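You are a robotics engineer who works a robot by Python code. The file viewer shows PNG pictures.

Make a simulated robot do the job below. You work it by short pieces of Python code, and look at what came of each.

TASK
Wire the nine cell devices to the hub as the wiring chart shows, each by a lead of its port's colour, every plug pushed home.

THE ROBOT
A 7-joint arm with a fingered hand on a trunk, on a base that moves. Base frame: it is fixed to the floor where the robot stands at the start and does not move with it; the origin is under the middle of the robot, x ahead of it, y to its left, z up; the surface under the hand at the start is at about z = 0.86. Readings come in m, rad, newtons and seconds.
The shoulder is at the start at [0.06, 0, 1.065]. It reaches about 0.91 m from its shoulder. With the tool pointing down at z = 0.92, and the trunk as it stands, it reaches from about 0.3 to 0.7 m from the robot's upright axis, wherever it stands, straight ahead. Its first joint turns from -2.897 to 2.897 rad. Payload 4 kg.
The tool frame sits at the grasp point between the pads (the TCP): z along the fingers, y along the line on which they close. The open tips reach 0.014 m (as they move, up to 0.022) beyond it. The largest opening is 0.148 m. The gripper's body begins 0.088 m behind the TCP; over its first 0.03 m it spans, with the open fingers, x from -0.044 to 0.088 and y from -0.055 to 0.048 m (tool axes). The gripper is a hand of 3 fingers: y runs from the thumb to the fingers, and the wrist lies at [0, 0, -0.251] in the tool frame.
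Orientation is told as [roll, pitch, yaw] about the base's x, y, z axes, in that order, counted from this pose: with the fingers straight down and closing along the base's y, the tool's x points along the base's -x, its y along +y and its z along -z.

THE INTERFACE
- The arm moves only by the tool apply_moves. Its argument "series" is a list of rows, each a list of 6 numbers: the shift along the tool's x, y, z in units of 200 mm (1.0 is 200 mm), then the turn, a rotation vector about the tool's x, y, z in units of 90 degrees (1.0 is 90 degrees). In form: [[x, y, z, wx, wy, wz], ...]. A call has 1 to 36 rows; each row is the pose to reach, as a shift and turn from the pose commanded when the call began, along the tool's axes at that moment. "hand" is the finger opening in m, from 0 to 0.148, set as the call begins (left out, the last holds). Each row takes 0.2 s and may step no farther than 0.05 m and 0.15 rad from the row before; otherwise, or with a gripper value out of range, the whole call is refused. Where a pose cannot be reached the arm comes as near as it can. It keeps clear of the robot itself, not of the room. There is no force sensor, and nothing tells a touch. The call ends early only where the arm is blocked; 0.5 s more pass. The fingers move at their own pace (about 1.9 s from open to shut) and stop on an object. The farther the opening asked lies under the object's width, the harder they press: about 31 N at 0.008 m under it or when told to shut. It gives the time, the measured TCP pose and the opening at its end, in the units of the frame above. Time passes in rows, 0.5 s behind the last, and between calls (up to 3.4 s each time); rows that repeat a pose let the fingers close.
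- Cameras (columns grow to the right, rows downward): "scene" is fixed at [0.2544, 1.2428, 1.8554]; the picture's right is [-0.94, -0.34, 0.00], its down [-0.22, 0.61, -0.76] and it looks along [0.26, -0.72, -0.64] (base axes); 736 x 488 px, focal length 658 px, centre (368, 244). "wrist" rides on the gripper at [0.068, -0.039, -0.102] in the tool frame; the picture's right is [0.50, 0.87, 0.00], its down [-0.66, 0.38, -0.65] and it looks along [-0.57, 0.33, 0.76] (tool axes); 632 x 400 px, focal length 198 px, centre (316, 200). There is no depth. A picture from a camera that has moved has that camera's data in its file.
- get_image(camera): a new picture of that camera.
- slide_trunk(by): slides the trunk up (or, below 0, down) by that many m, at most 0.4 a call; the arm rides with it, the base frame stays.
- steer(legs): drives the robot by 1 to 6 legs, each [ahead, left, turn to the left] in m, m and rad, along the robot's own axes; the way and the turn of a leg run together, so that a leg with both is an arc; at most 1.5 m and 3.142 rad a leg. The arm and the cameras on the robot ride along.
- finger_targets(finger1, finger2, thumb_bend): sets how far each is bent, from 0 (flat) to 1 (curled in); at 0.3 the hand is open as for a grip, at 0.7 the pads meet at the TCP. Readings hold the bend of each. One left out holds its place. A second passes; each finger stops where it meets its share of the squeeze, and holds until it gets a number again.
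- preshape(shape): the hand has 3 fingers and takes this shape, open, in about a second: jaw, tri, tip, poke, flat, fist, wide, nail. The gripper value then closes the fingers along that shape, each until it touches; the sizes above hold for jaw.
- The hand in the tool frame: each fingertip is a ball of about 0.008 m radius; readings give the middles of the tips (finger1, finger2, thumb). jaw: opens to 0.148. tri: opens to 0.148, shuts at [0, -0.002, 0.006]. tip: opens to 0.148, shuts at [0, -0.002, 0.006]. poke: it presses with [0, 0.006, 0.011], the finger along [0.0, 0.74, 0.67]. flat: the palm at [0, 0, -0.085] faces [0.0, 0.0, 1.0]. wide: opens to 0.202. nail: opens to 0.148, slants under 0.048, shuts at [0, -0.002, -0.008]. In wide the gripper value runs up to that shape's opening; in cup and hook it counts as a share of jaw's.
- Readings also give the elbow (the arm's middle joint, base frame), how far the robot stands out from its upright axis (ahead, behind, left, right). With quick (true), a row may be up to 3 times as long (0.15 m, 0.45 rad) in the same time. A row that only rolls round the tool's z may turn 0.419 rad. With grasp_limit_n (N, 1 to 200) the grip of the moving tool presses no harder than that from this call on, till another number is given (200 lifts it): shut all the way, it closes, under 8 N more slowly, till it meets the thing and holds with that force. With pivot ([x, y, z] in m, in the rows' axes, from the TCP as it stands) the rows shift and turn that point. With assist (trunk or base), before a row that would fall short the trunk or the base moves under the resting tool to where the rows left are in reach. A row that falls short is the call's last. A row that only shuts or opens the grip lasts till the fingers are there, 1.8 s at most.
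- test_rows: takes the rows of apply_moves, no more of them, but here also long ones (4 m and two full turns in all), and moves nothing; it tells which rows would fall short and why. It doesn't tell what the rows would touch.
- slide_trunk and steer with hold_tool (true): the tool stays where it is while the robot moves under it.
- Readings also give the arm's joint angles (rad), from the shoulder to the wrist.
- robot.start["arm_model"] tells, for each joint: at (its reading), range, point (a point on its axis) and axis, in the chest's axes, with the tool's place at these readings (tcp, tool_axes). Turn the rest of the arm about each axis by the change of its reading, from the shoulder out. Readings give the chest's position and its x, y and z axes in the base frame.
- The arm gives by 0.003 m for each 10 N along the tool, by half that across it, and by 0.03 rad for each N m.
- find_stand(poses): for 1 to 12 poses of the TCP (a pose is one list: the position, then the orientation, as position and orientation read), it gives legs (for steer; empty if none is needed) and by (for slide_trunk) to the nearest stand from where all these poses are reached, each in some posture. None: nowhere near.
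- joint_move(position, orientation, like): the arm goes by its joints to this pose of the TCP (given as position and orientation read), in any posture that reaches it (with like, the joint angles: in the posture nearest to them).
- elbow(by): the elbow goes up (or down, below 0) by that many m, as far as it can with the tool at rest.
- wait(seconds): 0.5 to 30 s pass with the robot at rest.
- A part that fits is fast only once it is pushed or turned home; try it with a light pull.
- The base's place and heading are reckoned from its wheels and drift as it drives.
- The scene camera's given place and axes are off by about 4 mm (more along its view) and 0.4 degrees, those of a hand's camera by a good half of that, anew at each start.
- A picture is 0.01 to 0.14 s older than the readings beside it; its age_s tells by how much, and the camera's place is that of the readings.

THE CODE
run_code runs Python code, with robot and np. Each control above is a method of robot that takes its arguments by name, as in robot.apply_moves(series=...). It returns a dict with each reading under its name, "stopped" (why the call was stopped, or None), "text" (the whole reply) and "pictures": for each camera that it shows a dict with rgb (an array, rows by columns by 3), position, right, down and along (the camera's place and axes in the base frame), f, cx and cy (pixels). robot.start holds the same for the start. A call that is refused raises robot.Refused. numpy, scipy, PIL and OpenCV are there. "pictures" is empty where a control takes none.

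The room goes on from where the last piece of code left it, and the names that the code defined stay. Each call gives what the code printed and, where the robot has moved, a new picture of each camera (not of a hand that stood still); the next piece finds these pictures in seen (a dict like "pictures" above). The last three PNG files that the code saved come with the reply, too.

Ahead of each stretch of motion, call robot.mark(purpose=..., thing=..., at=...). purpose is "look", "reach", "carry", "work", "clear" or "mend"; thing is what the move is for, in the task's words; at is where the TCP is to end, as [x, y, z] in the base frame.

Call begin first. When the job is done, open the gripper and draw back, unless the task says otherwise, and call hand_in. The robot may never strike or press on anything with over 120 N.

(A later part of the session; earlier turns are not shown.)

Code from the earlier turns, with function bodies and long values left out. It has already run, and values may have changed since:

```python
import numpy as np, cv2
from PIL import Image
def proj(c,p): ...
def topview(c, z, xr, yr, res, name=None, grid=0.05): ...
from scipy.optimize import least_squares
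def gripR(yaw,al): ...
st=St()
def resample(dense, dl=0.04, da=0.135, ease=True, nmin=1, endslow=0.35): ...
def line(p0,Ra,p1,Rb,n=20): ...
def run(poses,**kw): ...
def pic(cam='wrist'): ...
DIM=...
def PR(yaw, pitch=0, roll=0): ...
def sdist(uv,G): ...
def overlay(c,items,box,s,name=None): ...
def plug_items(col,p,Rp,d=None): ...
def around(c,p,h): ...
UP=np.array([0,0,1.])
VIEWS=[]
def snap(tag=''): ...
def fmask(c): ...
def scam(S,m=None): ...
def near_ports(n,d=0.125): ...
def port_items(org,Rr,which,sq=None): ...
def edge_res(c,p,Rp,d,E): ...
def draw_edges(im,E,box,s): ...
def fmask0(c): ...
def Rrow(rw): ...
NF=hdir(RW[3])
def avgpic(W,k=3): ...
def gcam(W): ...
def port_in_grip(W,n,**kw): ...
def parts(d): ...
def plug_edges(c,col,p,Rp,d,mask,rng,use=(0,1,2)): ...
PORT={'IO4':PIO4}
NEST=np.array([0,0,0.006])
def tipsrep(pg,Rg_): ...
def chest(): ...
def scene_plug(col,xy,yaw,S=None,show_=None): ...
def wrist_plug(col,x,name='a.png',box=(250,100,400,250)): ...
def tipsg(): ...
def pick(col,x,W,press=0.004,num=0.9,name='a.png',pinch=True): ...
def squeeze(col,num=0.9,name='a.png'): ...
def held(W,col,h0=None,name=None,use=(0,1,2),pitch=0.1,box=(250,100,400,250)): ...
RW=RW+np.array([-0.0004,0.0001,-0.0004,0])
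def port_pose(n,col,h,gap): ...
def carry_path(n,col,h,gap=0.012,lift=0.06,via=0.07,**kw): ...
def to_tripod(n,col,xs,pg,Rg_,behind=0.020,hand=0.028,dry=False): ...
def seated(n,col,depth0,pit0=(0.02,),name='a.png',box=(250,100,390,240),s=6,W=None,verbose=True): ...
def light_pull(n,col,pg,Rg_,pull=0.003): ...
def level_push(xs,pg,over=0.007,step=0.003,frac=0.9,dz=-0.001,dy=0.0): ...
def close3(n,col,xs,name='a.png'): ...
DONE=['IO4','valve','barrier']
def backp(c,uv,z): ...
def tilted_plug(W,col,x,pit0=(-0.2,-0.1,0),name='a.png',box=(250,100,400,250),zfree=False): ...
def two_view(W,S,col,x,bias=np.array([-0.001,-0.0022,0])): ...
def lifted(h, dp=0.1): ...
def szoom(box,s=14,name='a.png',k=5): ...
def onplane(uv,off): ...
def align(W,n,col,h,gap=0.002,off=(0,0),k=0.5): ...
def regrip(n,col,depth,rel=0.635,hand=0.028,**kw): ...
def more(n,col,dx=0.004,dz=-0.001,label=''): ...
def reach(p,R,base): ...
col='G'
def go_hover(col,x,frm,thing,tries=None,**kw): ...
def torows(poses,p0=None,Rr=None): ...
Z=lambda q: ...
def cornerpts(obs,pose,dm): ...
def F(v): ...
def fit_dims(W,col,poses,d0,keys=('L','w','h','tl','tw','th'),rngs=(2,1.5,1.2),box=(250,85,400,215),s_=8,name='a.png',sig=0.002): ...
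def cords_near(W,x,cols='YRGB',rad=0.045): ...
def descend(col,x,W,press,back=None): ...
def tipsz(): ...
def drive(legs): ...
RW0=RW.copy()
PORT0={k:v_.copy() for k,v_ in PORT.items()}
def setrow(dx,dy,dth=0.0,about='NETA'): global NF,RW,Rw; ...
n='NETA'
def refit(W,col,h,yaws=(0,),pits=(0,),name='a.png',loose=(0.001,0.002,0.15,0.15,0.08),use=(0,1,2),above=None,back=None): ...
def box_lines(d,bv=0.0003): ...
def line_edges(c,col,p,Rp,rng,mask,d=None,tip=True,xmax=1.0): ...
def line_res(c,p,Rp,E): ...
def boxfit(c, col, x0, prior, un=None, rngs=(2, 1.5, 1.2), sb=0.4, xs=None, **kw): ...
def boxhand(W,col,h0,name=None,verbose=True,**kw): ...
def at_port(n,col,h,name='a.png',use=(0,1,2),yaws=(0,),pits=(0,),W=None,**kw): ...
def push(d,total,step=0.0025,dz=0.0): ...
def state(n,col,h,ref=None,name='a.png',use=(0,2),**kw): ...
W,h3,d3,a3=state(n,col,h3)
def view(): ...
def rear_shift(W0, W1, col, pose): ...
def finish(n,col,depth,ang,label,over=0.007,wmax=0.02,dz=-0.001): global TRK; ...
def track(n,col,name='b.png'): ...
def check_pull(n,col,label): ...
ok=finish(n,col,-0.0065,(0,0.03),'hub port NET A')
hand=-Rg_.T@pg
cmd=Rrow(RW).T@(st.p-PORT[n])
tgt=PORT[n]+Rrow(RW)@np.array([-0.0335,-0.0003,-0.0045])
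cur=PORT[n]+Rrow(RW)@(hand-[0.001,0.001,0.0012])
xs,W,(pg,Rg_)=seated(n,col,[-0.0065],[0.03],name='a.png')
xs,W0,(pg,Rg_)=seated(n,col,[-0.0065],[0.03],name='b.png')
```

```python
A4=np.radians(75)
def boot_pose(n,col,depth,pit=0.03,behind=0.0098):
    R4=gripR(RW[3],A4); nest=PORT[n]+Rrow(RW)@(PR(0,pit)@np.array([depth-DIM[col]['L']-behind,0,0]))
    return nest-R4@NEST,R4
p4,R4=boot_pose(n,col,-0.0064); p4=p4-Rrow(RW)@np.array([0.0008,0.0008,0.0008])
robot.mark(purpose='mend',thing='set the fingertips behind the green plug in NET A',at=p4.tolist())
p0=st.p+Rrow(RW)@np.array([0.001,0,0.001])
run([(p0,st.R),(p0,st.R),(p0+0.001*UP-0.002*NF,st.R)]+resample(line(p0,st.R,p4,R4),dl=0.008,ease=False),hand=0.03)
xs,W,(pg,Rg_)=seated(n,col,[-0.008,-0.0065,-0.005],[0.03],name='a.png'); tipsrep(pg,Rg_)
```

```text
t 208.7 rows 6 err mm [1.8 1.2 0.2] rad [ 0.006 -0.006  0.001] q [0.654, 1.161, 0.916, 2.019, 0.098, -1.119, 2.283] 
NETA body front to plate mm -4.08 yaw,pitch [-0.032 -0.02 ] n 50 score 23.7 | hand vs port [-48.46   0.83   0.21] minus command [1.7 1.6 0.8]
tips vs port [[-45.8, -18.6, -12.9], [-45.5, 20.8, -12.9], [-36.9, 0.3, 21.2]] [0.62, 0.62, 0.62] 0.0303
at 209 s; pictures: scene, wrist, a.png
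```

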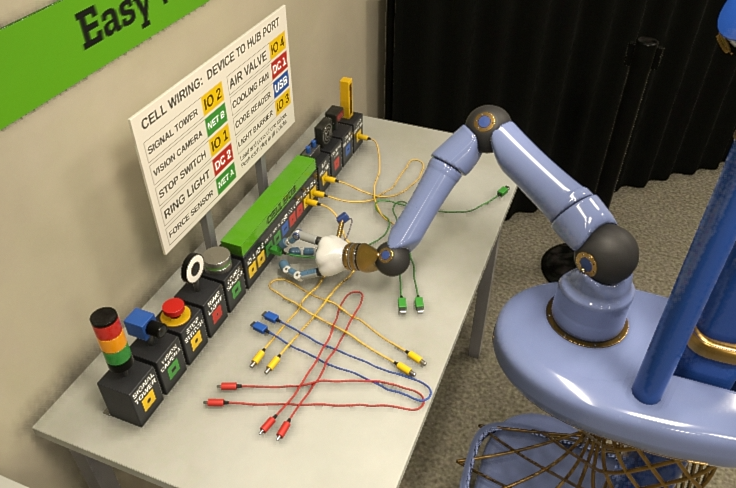

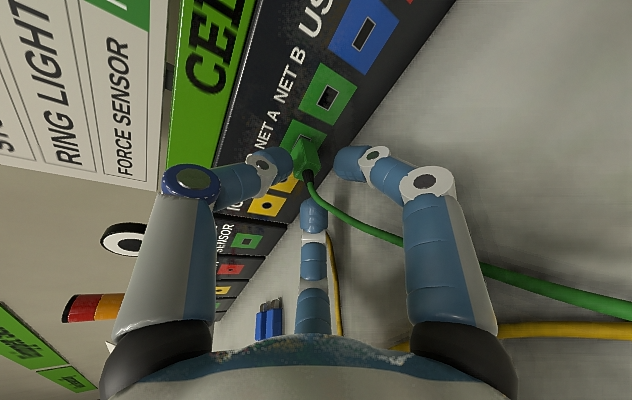

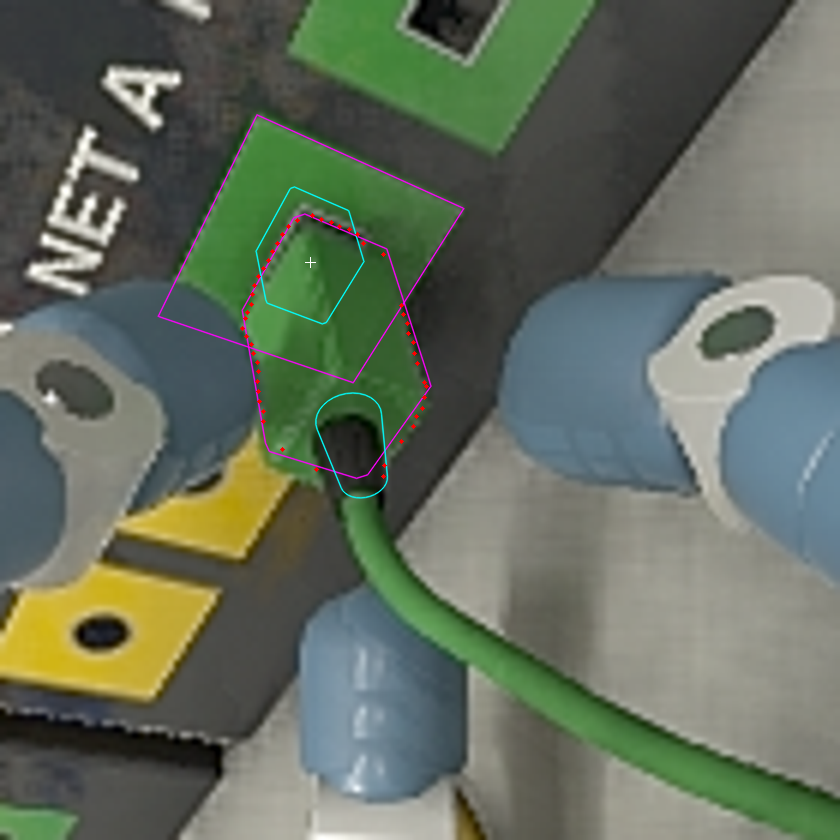

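```python
def seated_box(n,col,W,depths=(-0.009,-0.007,-0.005,-0.003,-0.001),yaws=(0,),pits=(0.03,),name='a.png',box=(260,110,370,220),skip=('FT','FR'),verbose=True):
    pg,Rg_,x,og=port_in_grip(W,n,verbose=False); c=gcam(W); m=fmask0(c); d=DIM[col]; best=[]
    un=lambda x:(pg+Rg_@(PR(x[1],x[2])@np.array([x[0],0,0])+[0,x[3],x[4]]),Rg_@PR(x[1],x[2]))
    nms=[l[0] for l in box_lines(d)] if d['kind']=='box' else []
    for d0 in depths:
      for y0 in yaws:
       for p0 in pits:
        x=np.array([d0,y0,p0,0,0]); ok=True
        for rng in(2,1.5,1.2):
            Es=plug_edges(c,col,*un(x),d,m,rng,(0,2)); ps=parts(d)
            Es=[e for e in Es if e[0]==2 or min(ps[0][e[1]][0]*(1-e[3])+ps[0][e[2]][0]*e[3],0)<-0.005]
            El=[e for e in line_edges(c,col,*un(x),rng,m,tip=False) if nms[e[0]] in('TR','RT','RR')] if nms else []
            if len(Es)<6: ok=False; break
            R_=lambda x:np.r_[edge_res(c,*un(x),d,Es),line_res(c,*un(x),El)*0.6 if El else []]
            x=least_squares(lambda x:np.r_[R_(x)/0.45,x[1]/0.04,(x[2]-0.03)/0.05,x[3:]/0.0002],x,x_scale=[1e-3,.03,.03,1e-3,1e-3],loss='soft_l1').x
        if ok: best.append((np.exp(-(R_(x)/0.5)**2).sum(),x,Es+El))
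    best.sort(key=lambda b:-b[0])
    if verbose:
        print('  '.join('[%.0f: %.2f mm y %.3f p %.3f]'%(b[0],b[1][0]*1e3,b[1][1],b[1][2]) for b in best[:4]),'| hand',(-Rg_.T@pg*1e3).round(2),'lag',((-Rg_.T@pg-Rrow(RW).T@(W['cmd'][0]-PORT[n]))*1e3).round(1))
    sc,x,E=best[0]
    if name:
        c['rgb']=(255*(c['rgb']/255.)**0.7).astype(np.uint8)
        Image.fromarray(draw_edges(overlay(c,plug_items(col,*un(x))+port_items(og,Rg_,[n]),box,8),E,box,8)).save(name)
    return x,(pg,Rg_)
for V in VIEWS[-7:]:
    xs,(pg,Rg_)=seated_box(n,col,V,yaws=(0,-0.05),name='a.png')
```

```text
[86: -6.47 mm y -0.015 p 0.001]  [86: -6.46 mm y -0.015 p 0.001]  [86: -6.47 mm y -0.015 p 0.001]  [86: -6.47 mm y -0.015 p 0.001] | hand [-25.75   0.19  15.38] lag [1.5 0.9 1.5]
[69: -6.01 mm y 0.021 p -0.013]  [66: -7.98 mm y 0.047 p -0.046]  [66: -6.37 mm y -0.001 p 0.013]  [66: -7.92 mm y 0.045 p -0.045] | hand [-33.01   0.93   0.74] lag [0.8 0.8 1.6]
[51: -6.02 mm y -0.066 p 0.070]  [49: -6.11 mm y -0.066 p 0.069]  [47: -9.18 mm y 0.037 p -0.046]  [43: -8.93 mm y 0.027 p -0.044] | hand [-31.9    0.53   0.92] lag [1.9 0.4 1.8]
[52: -6.18 mm y -0.026 p 0.055]  [49: -6.61 mm y -0.002 p 0.047]  [48: -5.56 mm y -0.045 p 0.105]  [32: -6.20 mm y -0.053 p -0.041] | hand [-24.6    1.4    3.45] lag [-4.3  1.2  5.3]
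[74: -6.62 mm y -0.053 p 0.074]  [74: -5.26 mm y -0.015 p 0.044]  [74: -6.95 mm y -0.019 p 0.042]  [74: -6.98 mm y -0.017 p 0.039] | hand [-31.33   0.81  -3.32] lag [2.2 1.1 1.2]
[49: -2.67 mm y -0.096 p 0.063]  [48: -7.77 mm y 0.002 p -0.036]  [36: -5.99 mm y -0.042 p 0.050]  [35: -2.37 mm y -0.067 p 0.071] | hand [-30.26  -0.43  -1.87] lag [ 3.2 -0.1  2.6]
[58: -2.22 mm y -0.119 p 0.030]  [54: 0.40 mm y -0.177 p 0.082]  [52: -2.99 mm y -0.101 p 0.075]  [49: -3.92 mm y -0.087 p 0.053] | hand [-48.46   0.83   0.21] lag [1.7 1.6 0.8]
at 209 s; pictures: a.png
```

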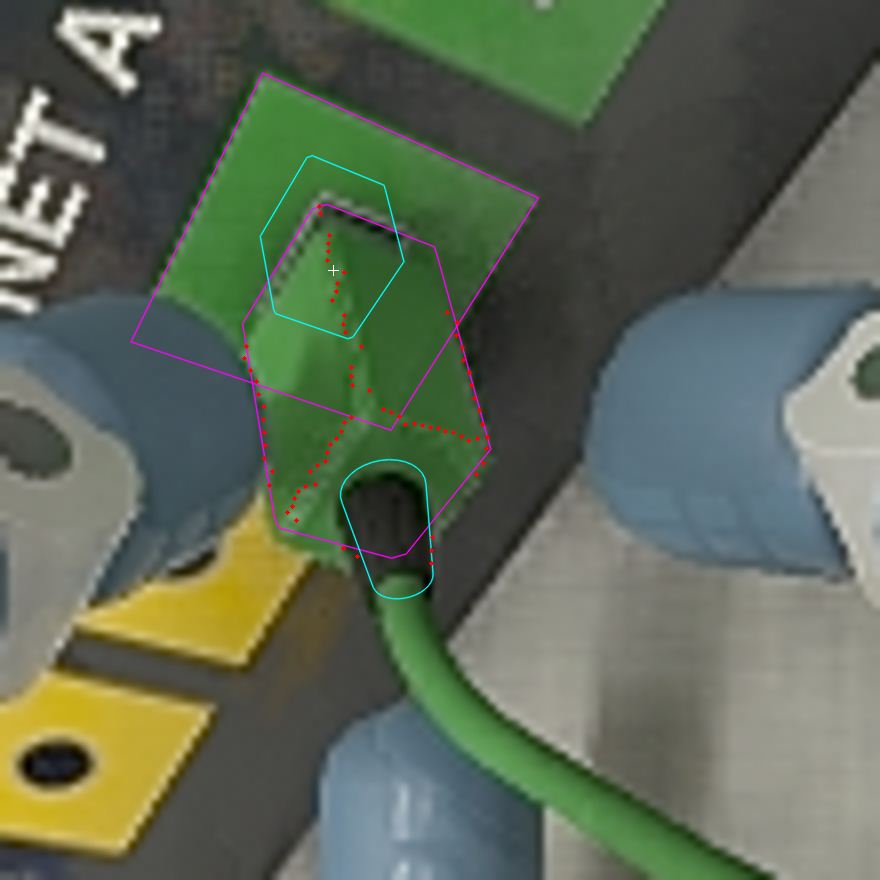

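```python
def side_view(n,col,depth,ang=(0,0.03),name='b.png',r=24,s=18,k=10):
    S=pic('scene'); S['rgb']=np.mean([pic('scene')['rgb'] for _ in range(k)],0).round().astype(np.uint8); cs=scam(S)
    R0=Rrow(RW0); Rp=R0@PR(*ang); p=PORT0[n]+Rp[:,0]*depth
    bx=around(cs,p-0.015*R0[:,0],r); a_=overlay(cs,[],bx,s); b_=overlay(cs,plug_items(col,p,Rp)+port_items(RW0[:3],R0,near_ports(n,0.05)),bx,s)
    Image.fromarray(np.hstack([a_,b_])).save(name); return S
S=side_view(n,col,-0.0065)
W=VIEWS[-1]; pg,Rg_,x_,og=port_in_grip(W,n,verbose=False); c=gcam(W); c['rgb']=(255*(c['rgb']/255.)**0.6).astype(np.uint8); box=(280,120,340,200)
ims=[overlay(c,[],box,9)]+[overlay(c,plug_items(col,pg+Rg_@PR(yw,pt)[:,0]*dp,Rg_@PR(yw,pt)),box,9) for dp,yw,pt in((-0.0065,-0.04,0.04),(-0.0065,-0.09,0.04))]
Image.fromarray(np.hstack(ims)).save('a.png')
```

```text
at 209 s; pictures: b.png, a.png
```

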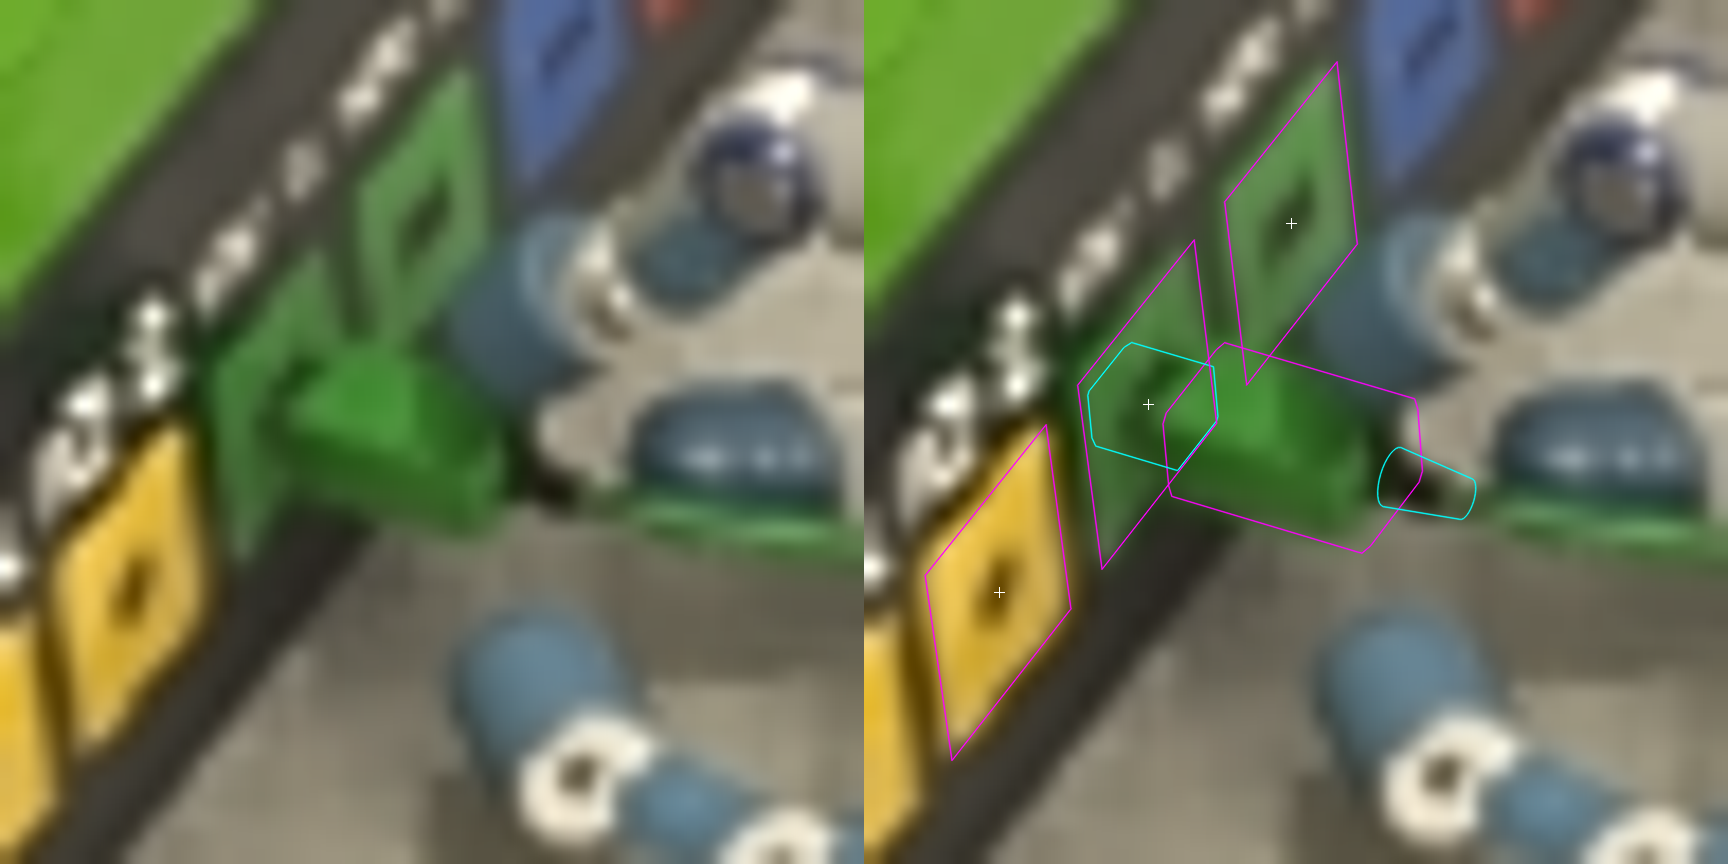

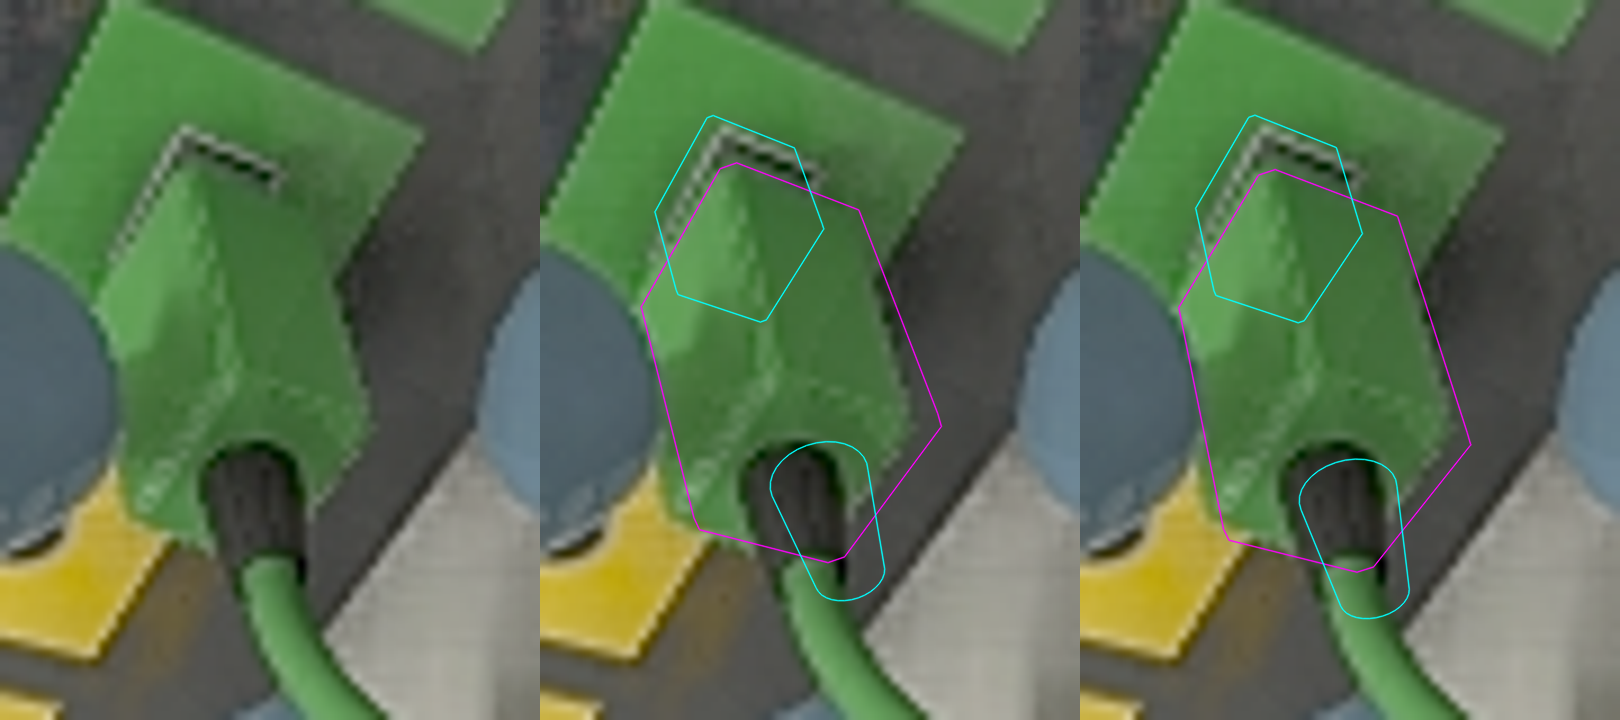

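```python
robot.mark(purpose='work',thing='push the green plug home in hub port NET A',at=(st.p+NF*0.008).tolist())
run([(st.p,st.R)],hand=0.0); W=view(); pg,Rg_,_,_=port_in_grip(W,n,verbose=False); tipsrep(pg,Rg_); print('hand',(-Rg_.T@pg*1e3).round(1),'lag',((-Rg_.T@pg-Rrow(RW).T@(st.p-PORT[n]))*1e3).round(1))
def rear_view(n,col,W,hyp,name='a.png',box=(275,125,345,215),s=8):
    pg,Rg_,x_,og=port_in_grip(W,n,verbose=False); c=gcam(W); c['rgb']=(255*(c['rgb']/255.)**0.6).astype(np.uint8)
    ims=[overlay(c,[],box,s)]+[overlay(c,plug_items(col,pg+Rg_@PR(yw,pt)[:,0]*dp,Rg_@PR(yw,pt)),box,s) for dp,yw,pt in hyp]
    Image.fromarray(np.hstack(ims)).save(name)
rear_view(n,col,W,[(-0.0045,0,0),(0,0,0)])
```

```text
t 210.4 rows 1 err mm [1.  0.4 0.8] rad [ 0.005 -0.008  0.001] q [0.654, 1.161, 0.916, 2.021, 0.096, -1.122, 2.285] 
tips vs port [[-43.4, -5.2, -2.9], [-44.0, 8.5, -5.4], [-40.9, 1.3, 8.4]] [0.71, 0.69, 0.69] 0.0007
hand [-48.6   0.5   0.8] lag [1.6 1.3 1.4]
at 210 s; pictures: scene, wrist, a.png
```

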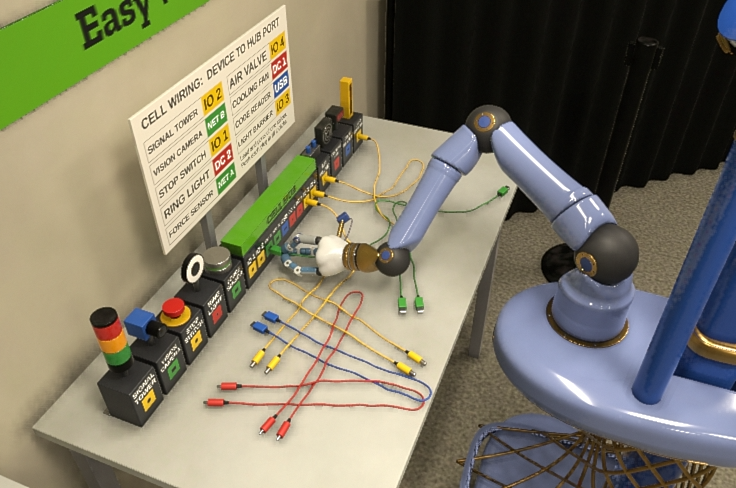

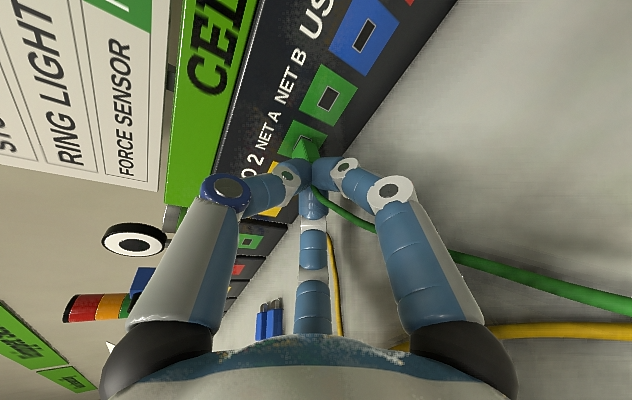

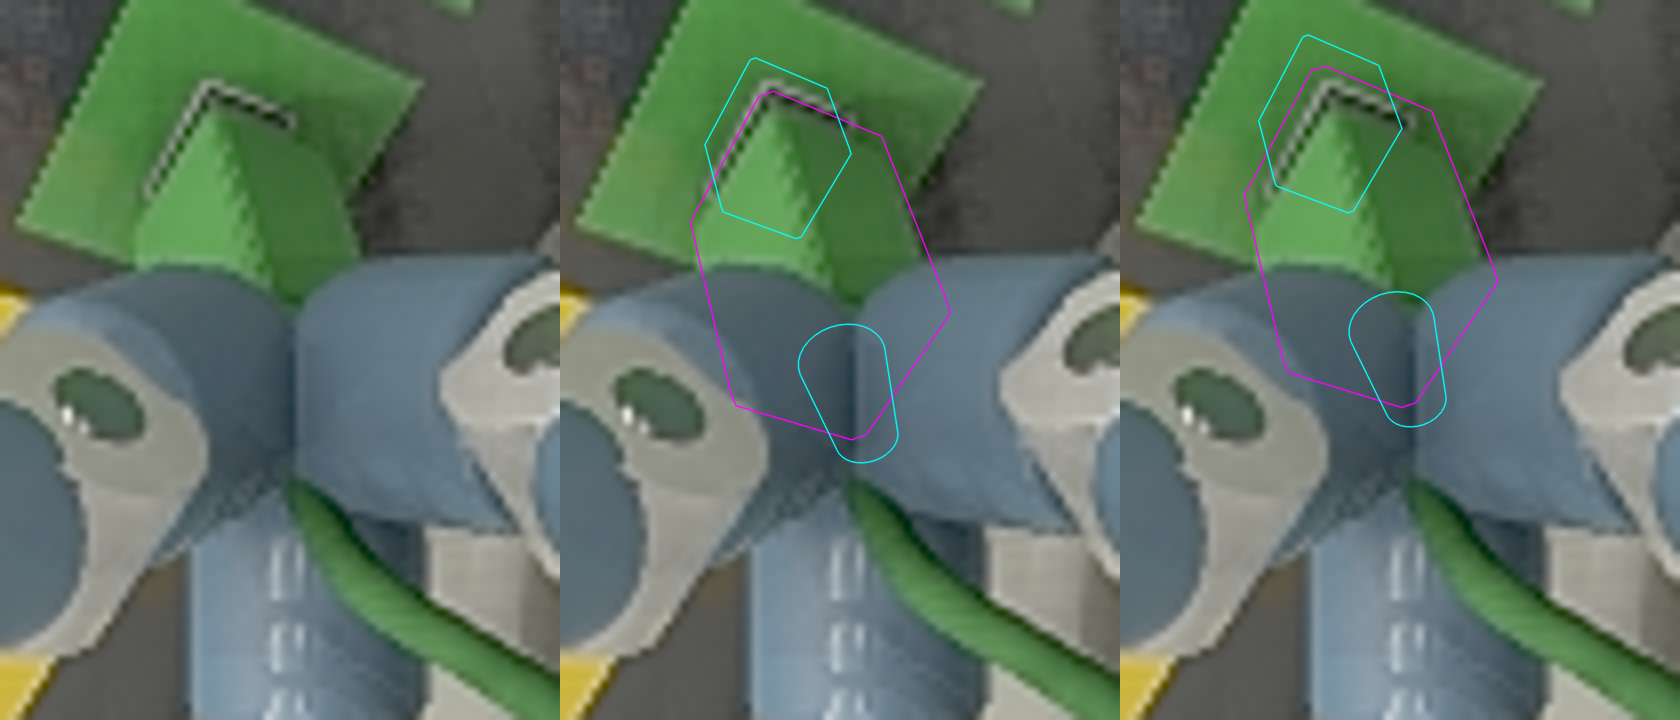

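```python
def shove(total,dy=0,dz=0,step=0.003):
    k=int(np.ceil(total/step)); return run([(st.p+Rrow(RW)@np.array([total*(i+1)/k,dy*min(1,(i+1)/2),dz*min(1,(i+1)/2)]),st.R) for i in range(k)])
def look_boot(n,col,hyp=((-0.003,0,0),(0,0,0)),name='a.png'):
    W=view(); pg,Rg_,_,_=port_in_grip(W,n,verbose=False); tipsrep(pg,Rg_); print('hand',(-Rg_.T@pg*1e3).round(1),'lag',((-Rg_.T@pg-Rrow(RW).T@(st.p-PORT[n]))*1e3).round(1))
    rear_view(n,col,W,hyp,name=name); return W,pg,Rg_
shove(0.014,-0.001,-0.0007); W,pg,Rg_=look_boot(n,col)
```

```text
t 211.8 rows 5 err mm [-5.7  0.1  2.6] rad [ 0.006 -0.01   0.003] q [0.651, 1.166, 0.915, 1.991, 0.091, -1.098, 2.281] 
tips vs port [[-36.8, -7.3, -1.4], [-37.2, 6.8, -4.3], [-34.7, -1.4, 8.2]] [0.71, 0.7, 0.69] 0.001
hand [-41.9  -1.3   1.9] lag [-5.7  0.5  3.1]
at 212 s; pictures: scene, wrist, a.png
```

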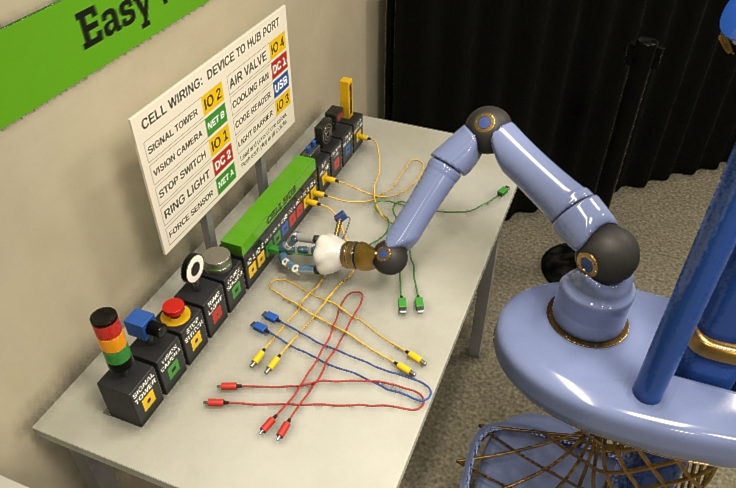

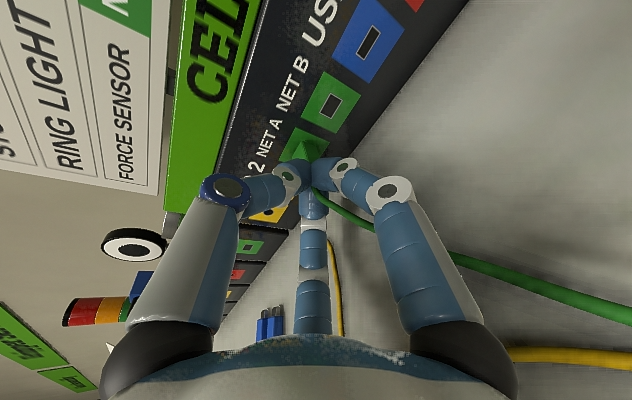

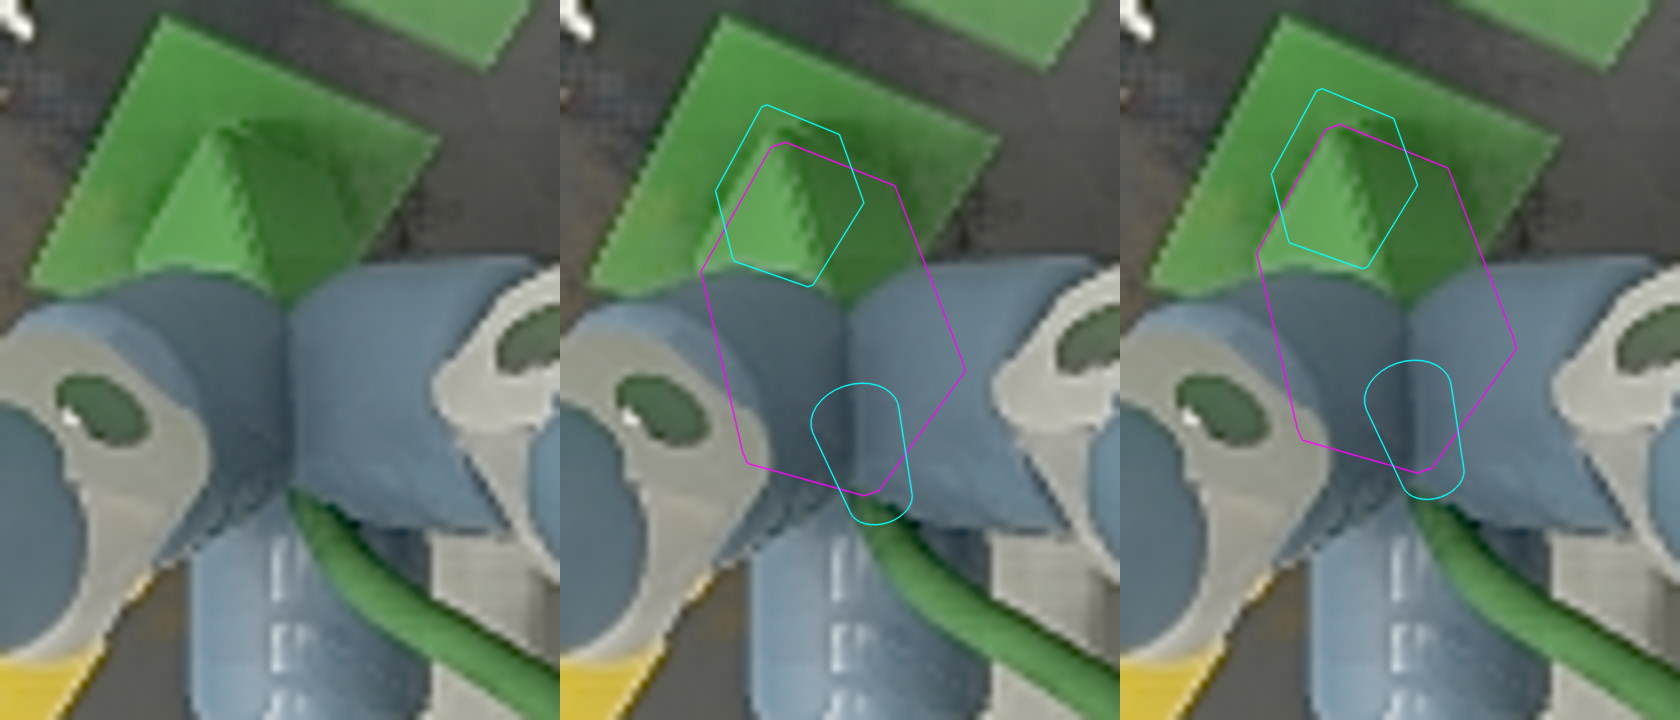

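```python
def pull_boot(n,col,pg,Rg_,label,pull=0.003):
    robot.mark(purpose='work',thing='light pull on the plug in %s'%label,at=(st.p-NF*0.008).tolist())
    lagv=-Rg_.T@pg-Rrow(RW).T@(st.p-PORT[n]); v_=np.array([lagv[0]-pull,0.5*lagv[1],0.5*lagv[2]])
    run([(st.p+Rrow(RW)@(v_*t),st.R) for t in(0.55,1)]); return look_boot(n,col)
W,pg,Rg_=pull_boot(n,col,pg,Rg_,'hub port NET A',0.004)
S=pic('scene'); topview(scam(S),0.865,(0.33,0.92),(-0.4,0.8),0.0009,'c.png');
```

```text
t 212.7 rows 2 err mm [ 3.  -1.   0.6] rad [ 0.006 -0.008  0.002] q [0.654, 1.162, 0.918, 2.004, 0.094, -1.107, 2.281] 
tips vs port [[-37.9, -7.8, -0.8], [-38.0, 5.8, -3.0], [-34.6, -1.4, 9.1]] [0.71, 0.7, 0.69] 0.001
hand [-42.6  -1.5   1.8] lag [3.3 0.1 1.5]
at 213 s; pictures: scene, wrist, a.png, c.png
```

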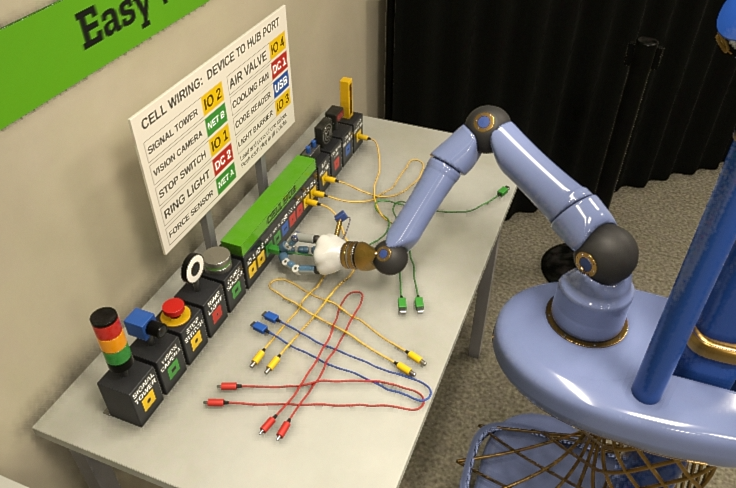

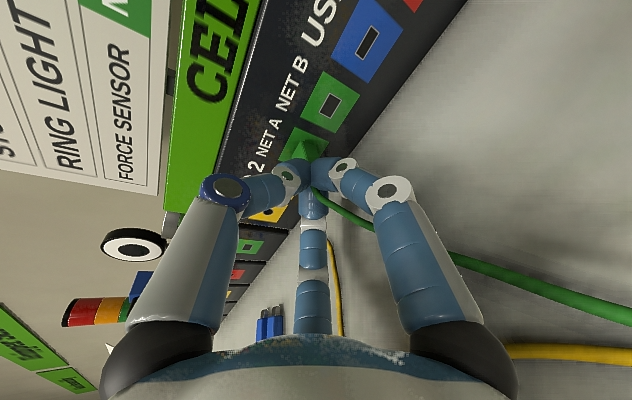

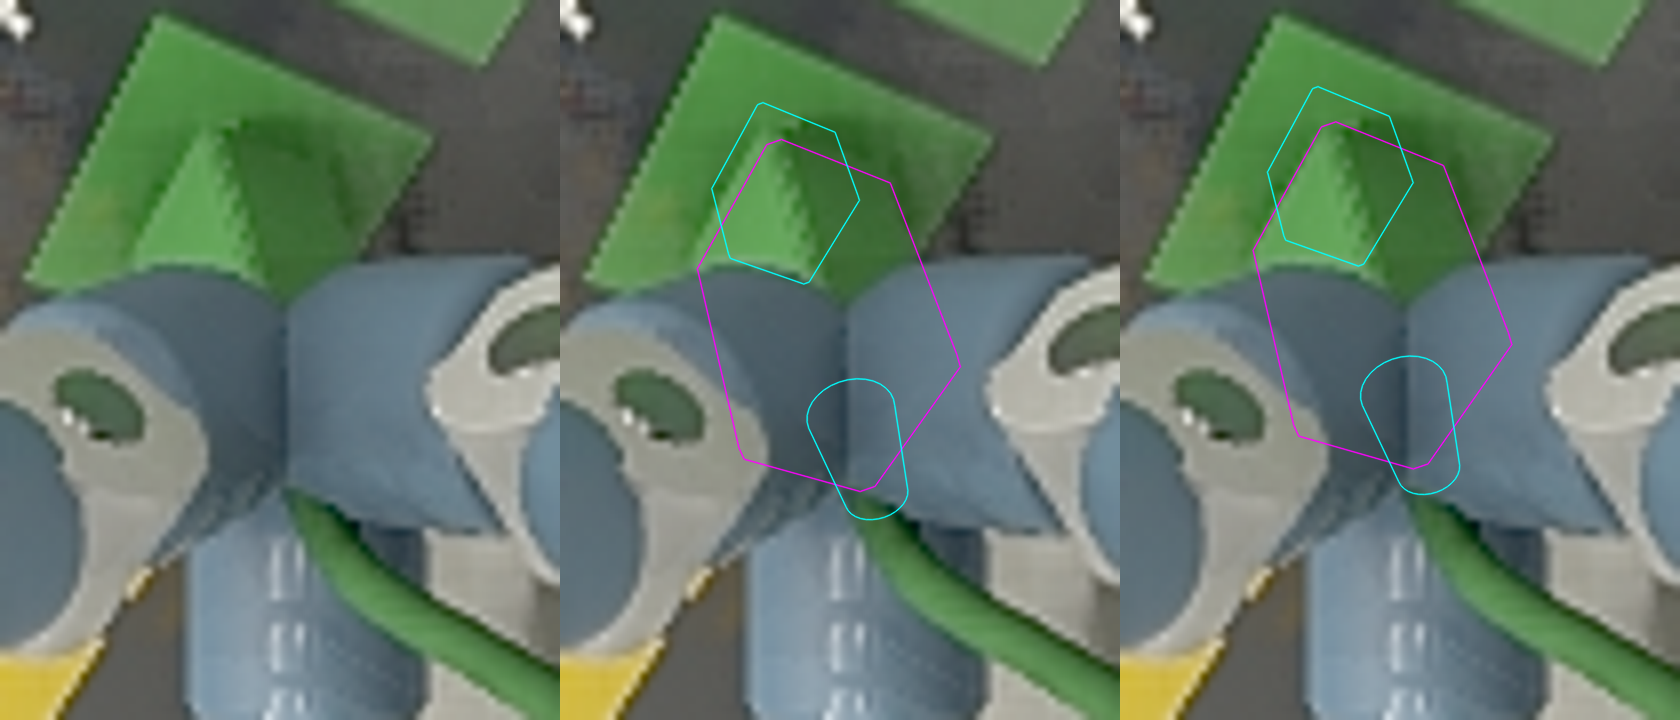

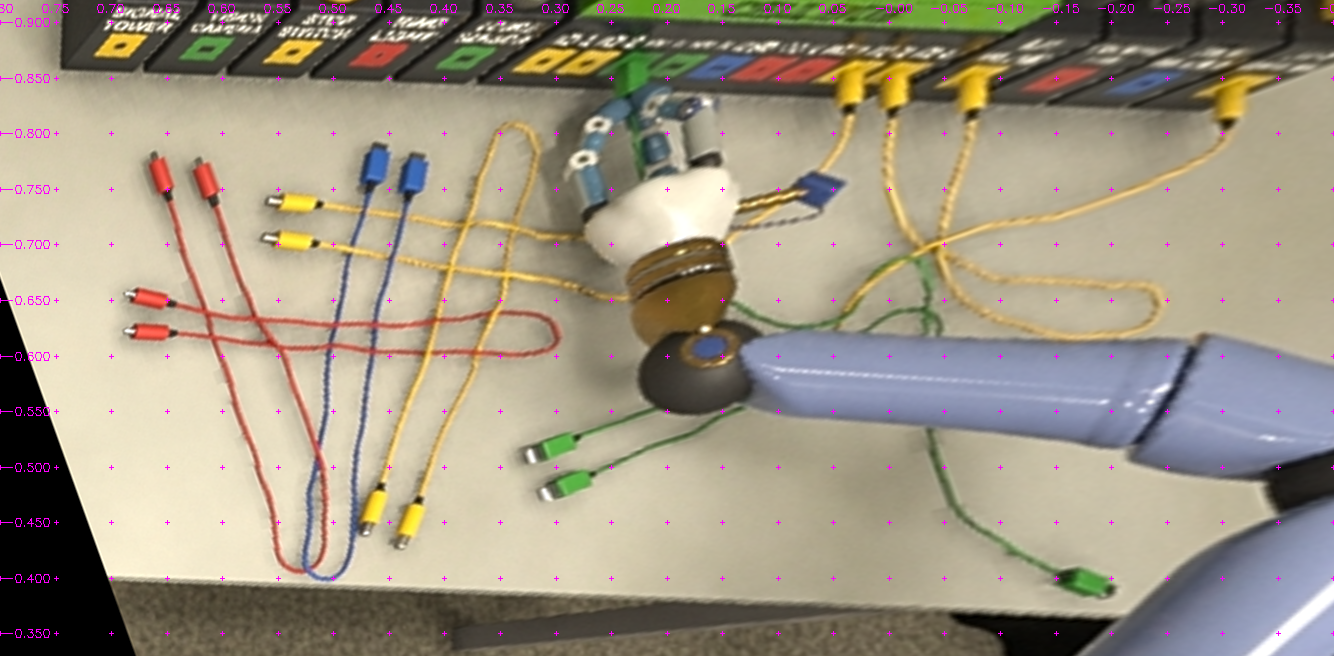

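```python
DONE.append('NETA')
idx=[i for i,V in enumerate(VIEWS) if abs(V['read']['t']-189.9)<0.05][0]; V=VIEWS[idx]
Image.fromarray(V['rgb'][0:210,220:632]).resize((412*4,210*4),Image.BICUBIC).save('a.png')
idx2=[i for i,V in enumerate(VIEWS) if abs(V['read']['t']-179.2)<0.05][0]; V2=VIEWS[idx2]
Image.fromarray(V2['rgb'][85:260,150:330]).resize((180*6,175*6),Image.BICUBIC).save('b.png')
idx3=[i for i,V in enumerate(VIEWS) if abs(V['read']['t']-186.3)<0.05][0]; V3=VIEWS[idx3]
Image.fromarray(V3['rgb'][55:260,145:365]).resize((220*5,205*5),Image.BICUBIC).save('c.png')
```

```text
at 213 s; pictures: a.png, b.png, c.png
```

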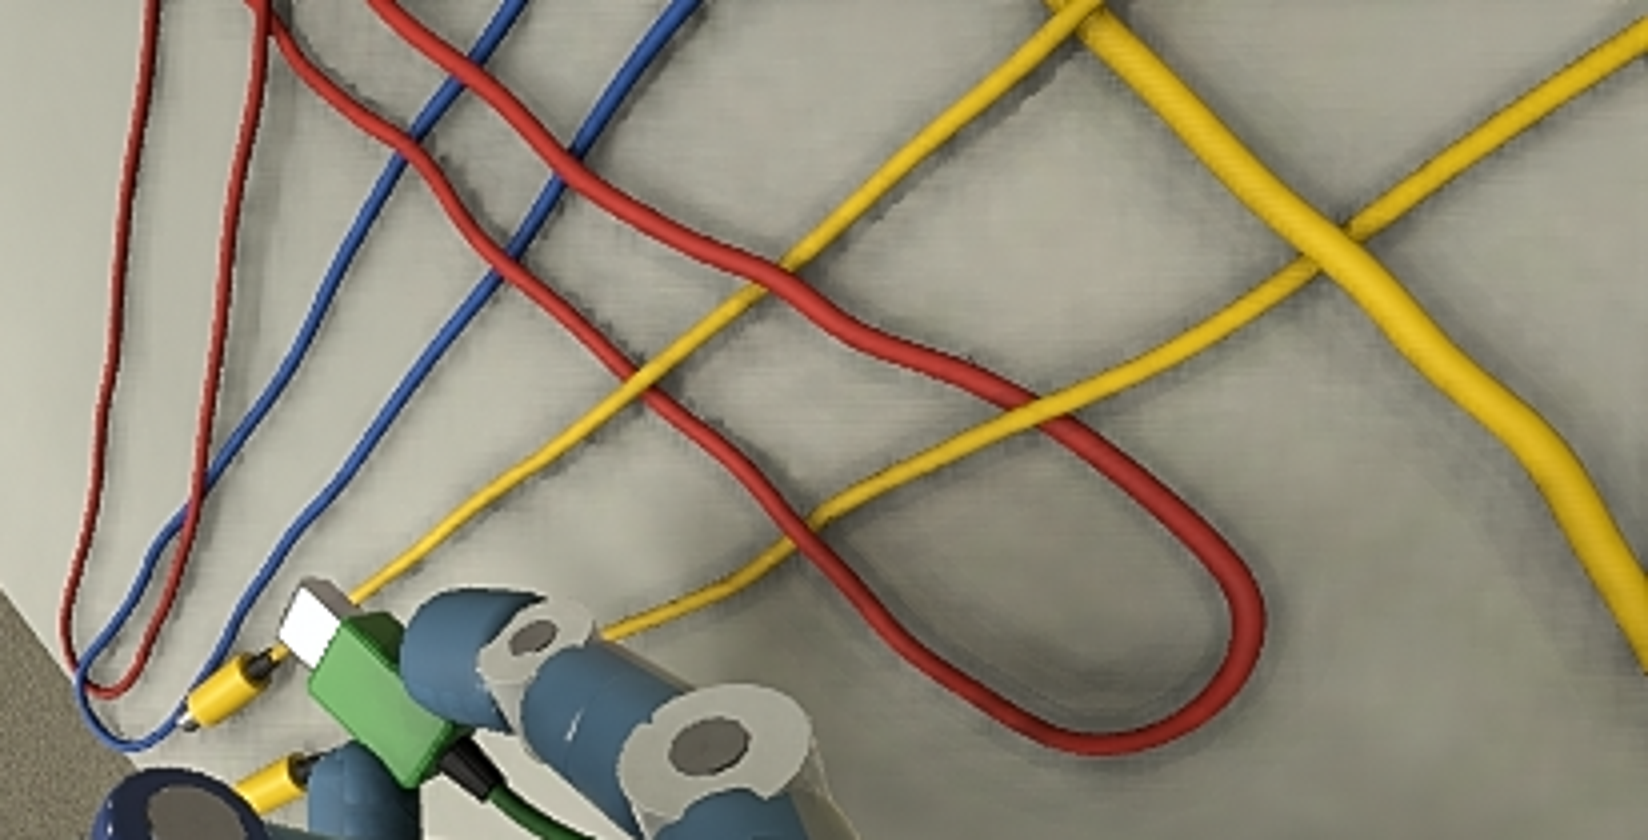

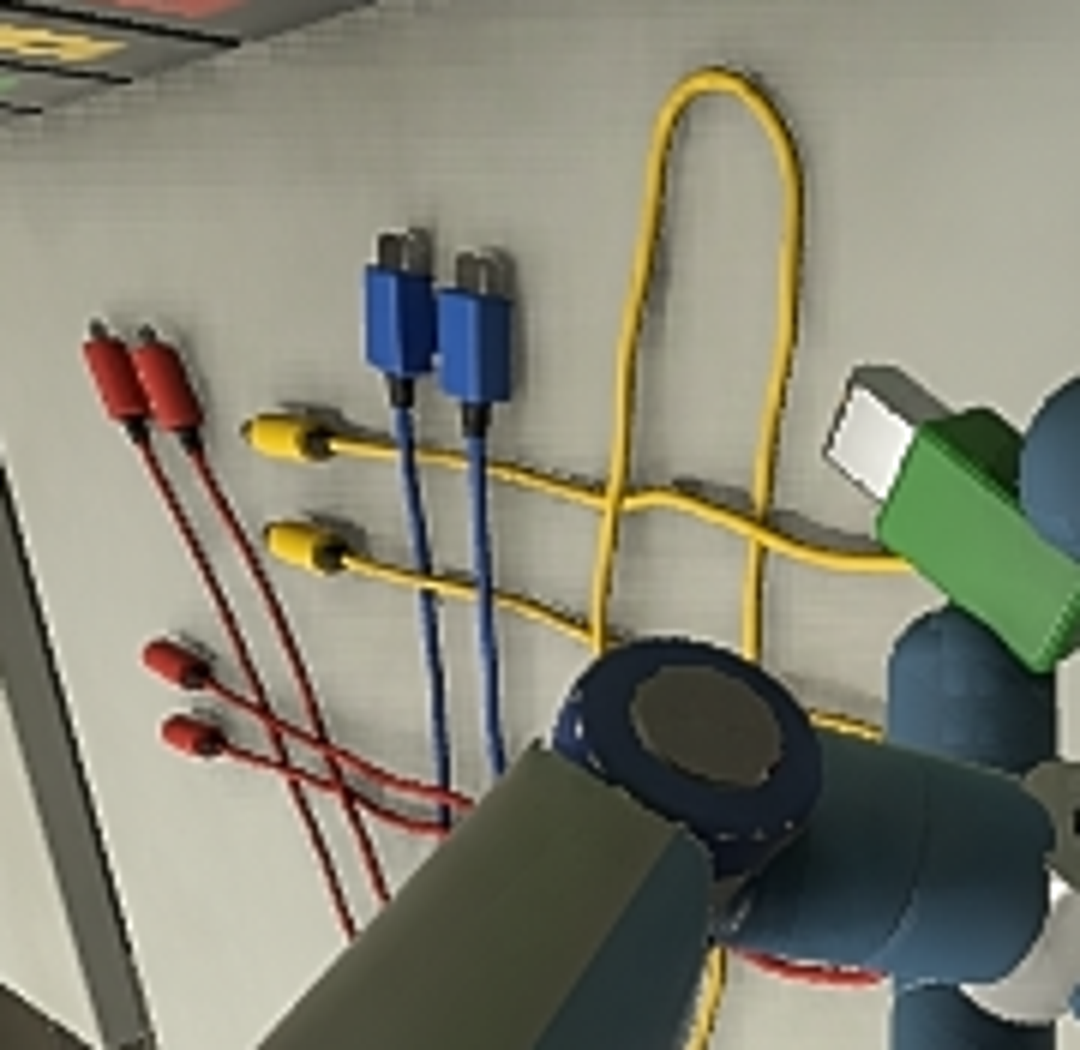

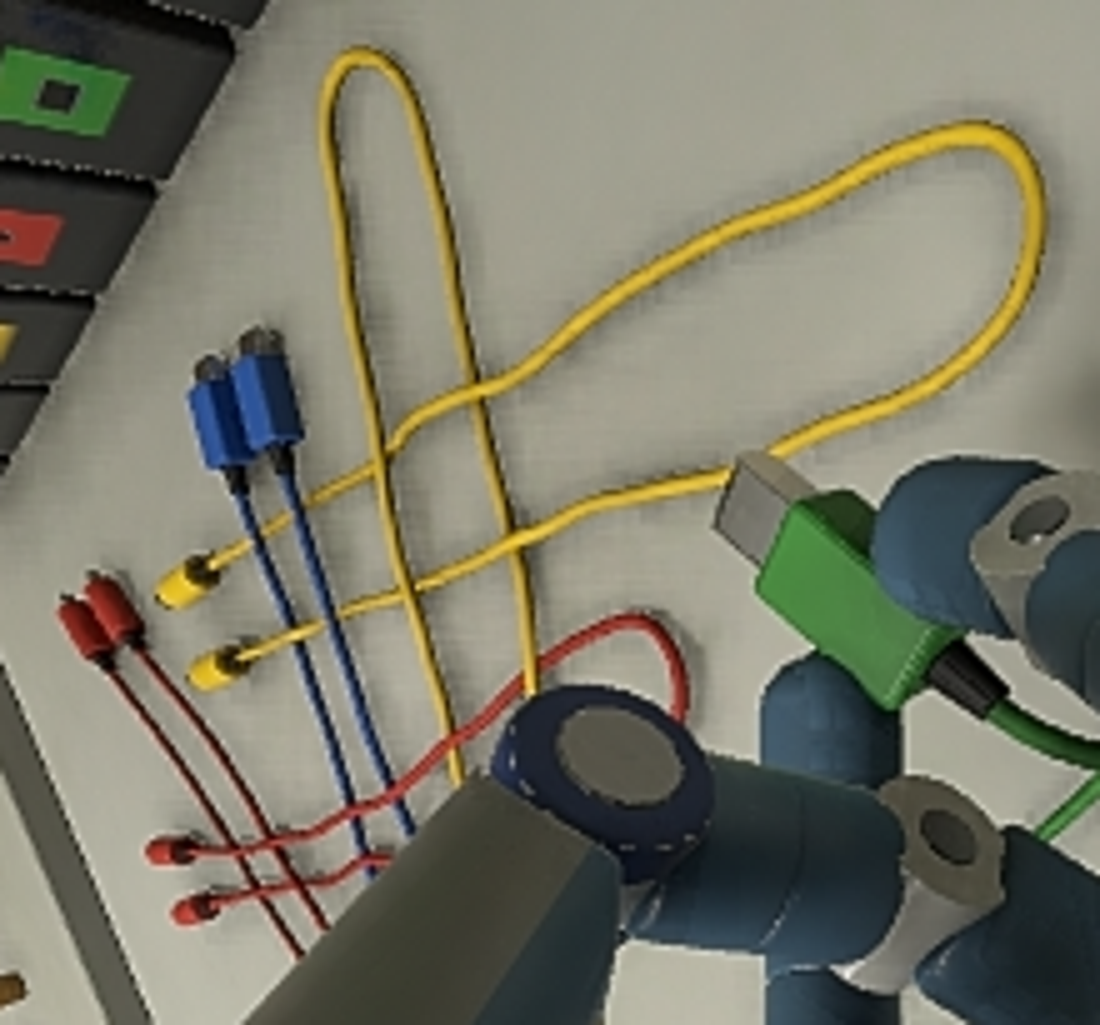

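```python
col='R'; DIM['R'].update(b0=0.0076,b1=0.0052,bl=0.0102)
S=szoom((250,405,300,445),10,'c.png')
x=scene_plug(col,[0.653,0.674],1.35,S,show_='b.png'); xR2b=scene_plug(col,[0.621,0.674],1.5,S)
x[:2]+=[0.0015,0.001]
if go_hover(col,x,'hub NET A',"plug of the red lead for the ring light",back=0.016):
    W=avgpic(snap(),3); Image.fromarray(W['rgb'][100:260,240:420]).resize((1080,960),Image.BICUBIC).save('a.png'); print((tipsg()*1e3).round(1))
```

```text
scene plug [0.6538 0.6804 1.3354] 0.114
scene plug [0.6214 0.6805 1.5113] 0.126
t 214.4 rows 3 err mm [ 0.2 -0.5 -0.2] rad [ 0.006 -0.006  0.001] q [0.672, 1.148, 0.923, 2.066, 0.094, -1.145, 2.286] 
t 217.8 rows 15 err mm [1.8 1.1 4.2] rad [ 0.004 -0.004 -0.003] q [-0.361, 0.759, 0.213, 1.527, 0.806, 0.517, 1.641] 
vs cmd: cam [1.2 0.8 2.2] [ 0.0036 -0.0062 -0.0048] read [2.3 0.8 4.1] [ 0.0036 -0.006  -0.0042] fk [1.3 1.2 2.3] [ 0.0046 -0.0027 -0.0033]
[[ -4.6 -19.7 -11.6]
 [ -5.3  18.6 -11.1]
 [-45.   -0.3  12.2]]
at 219 s; pictures: scene, wrist, c.png, b.png, a.png
```

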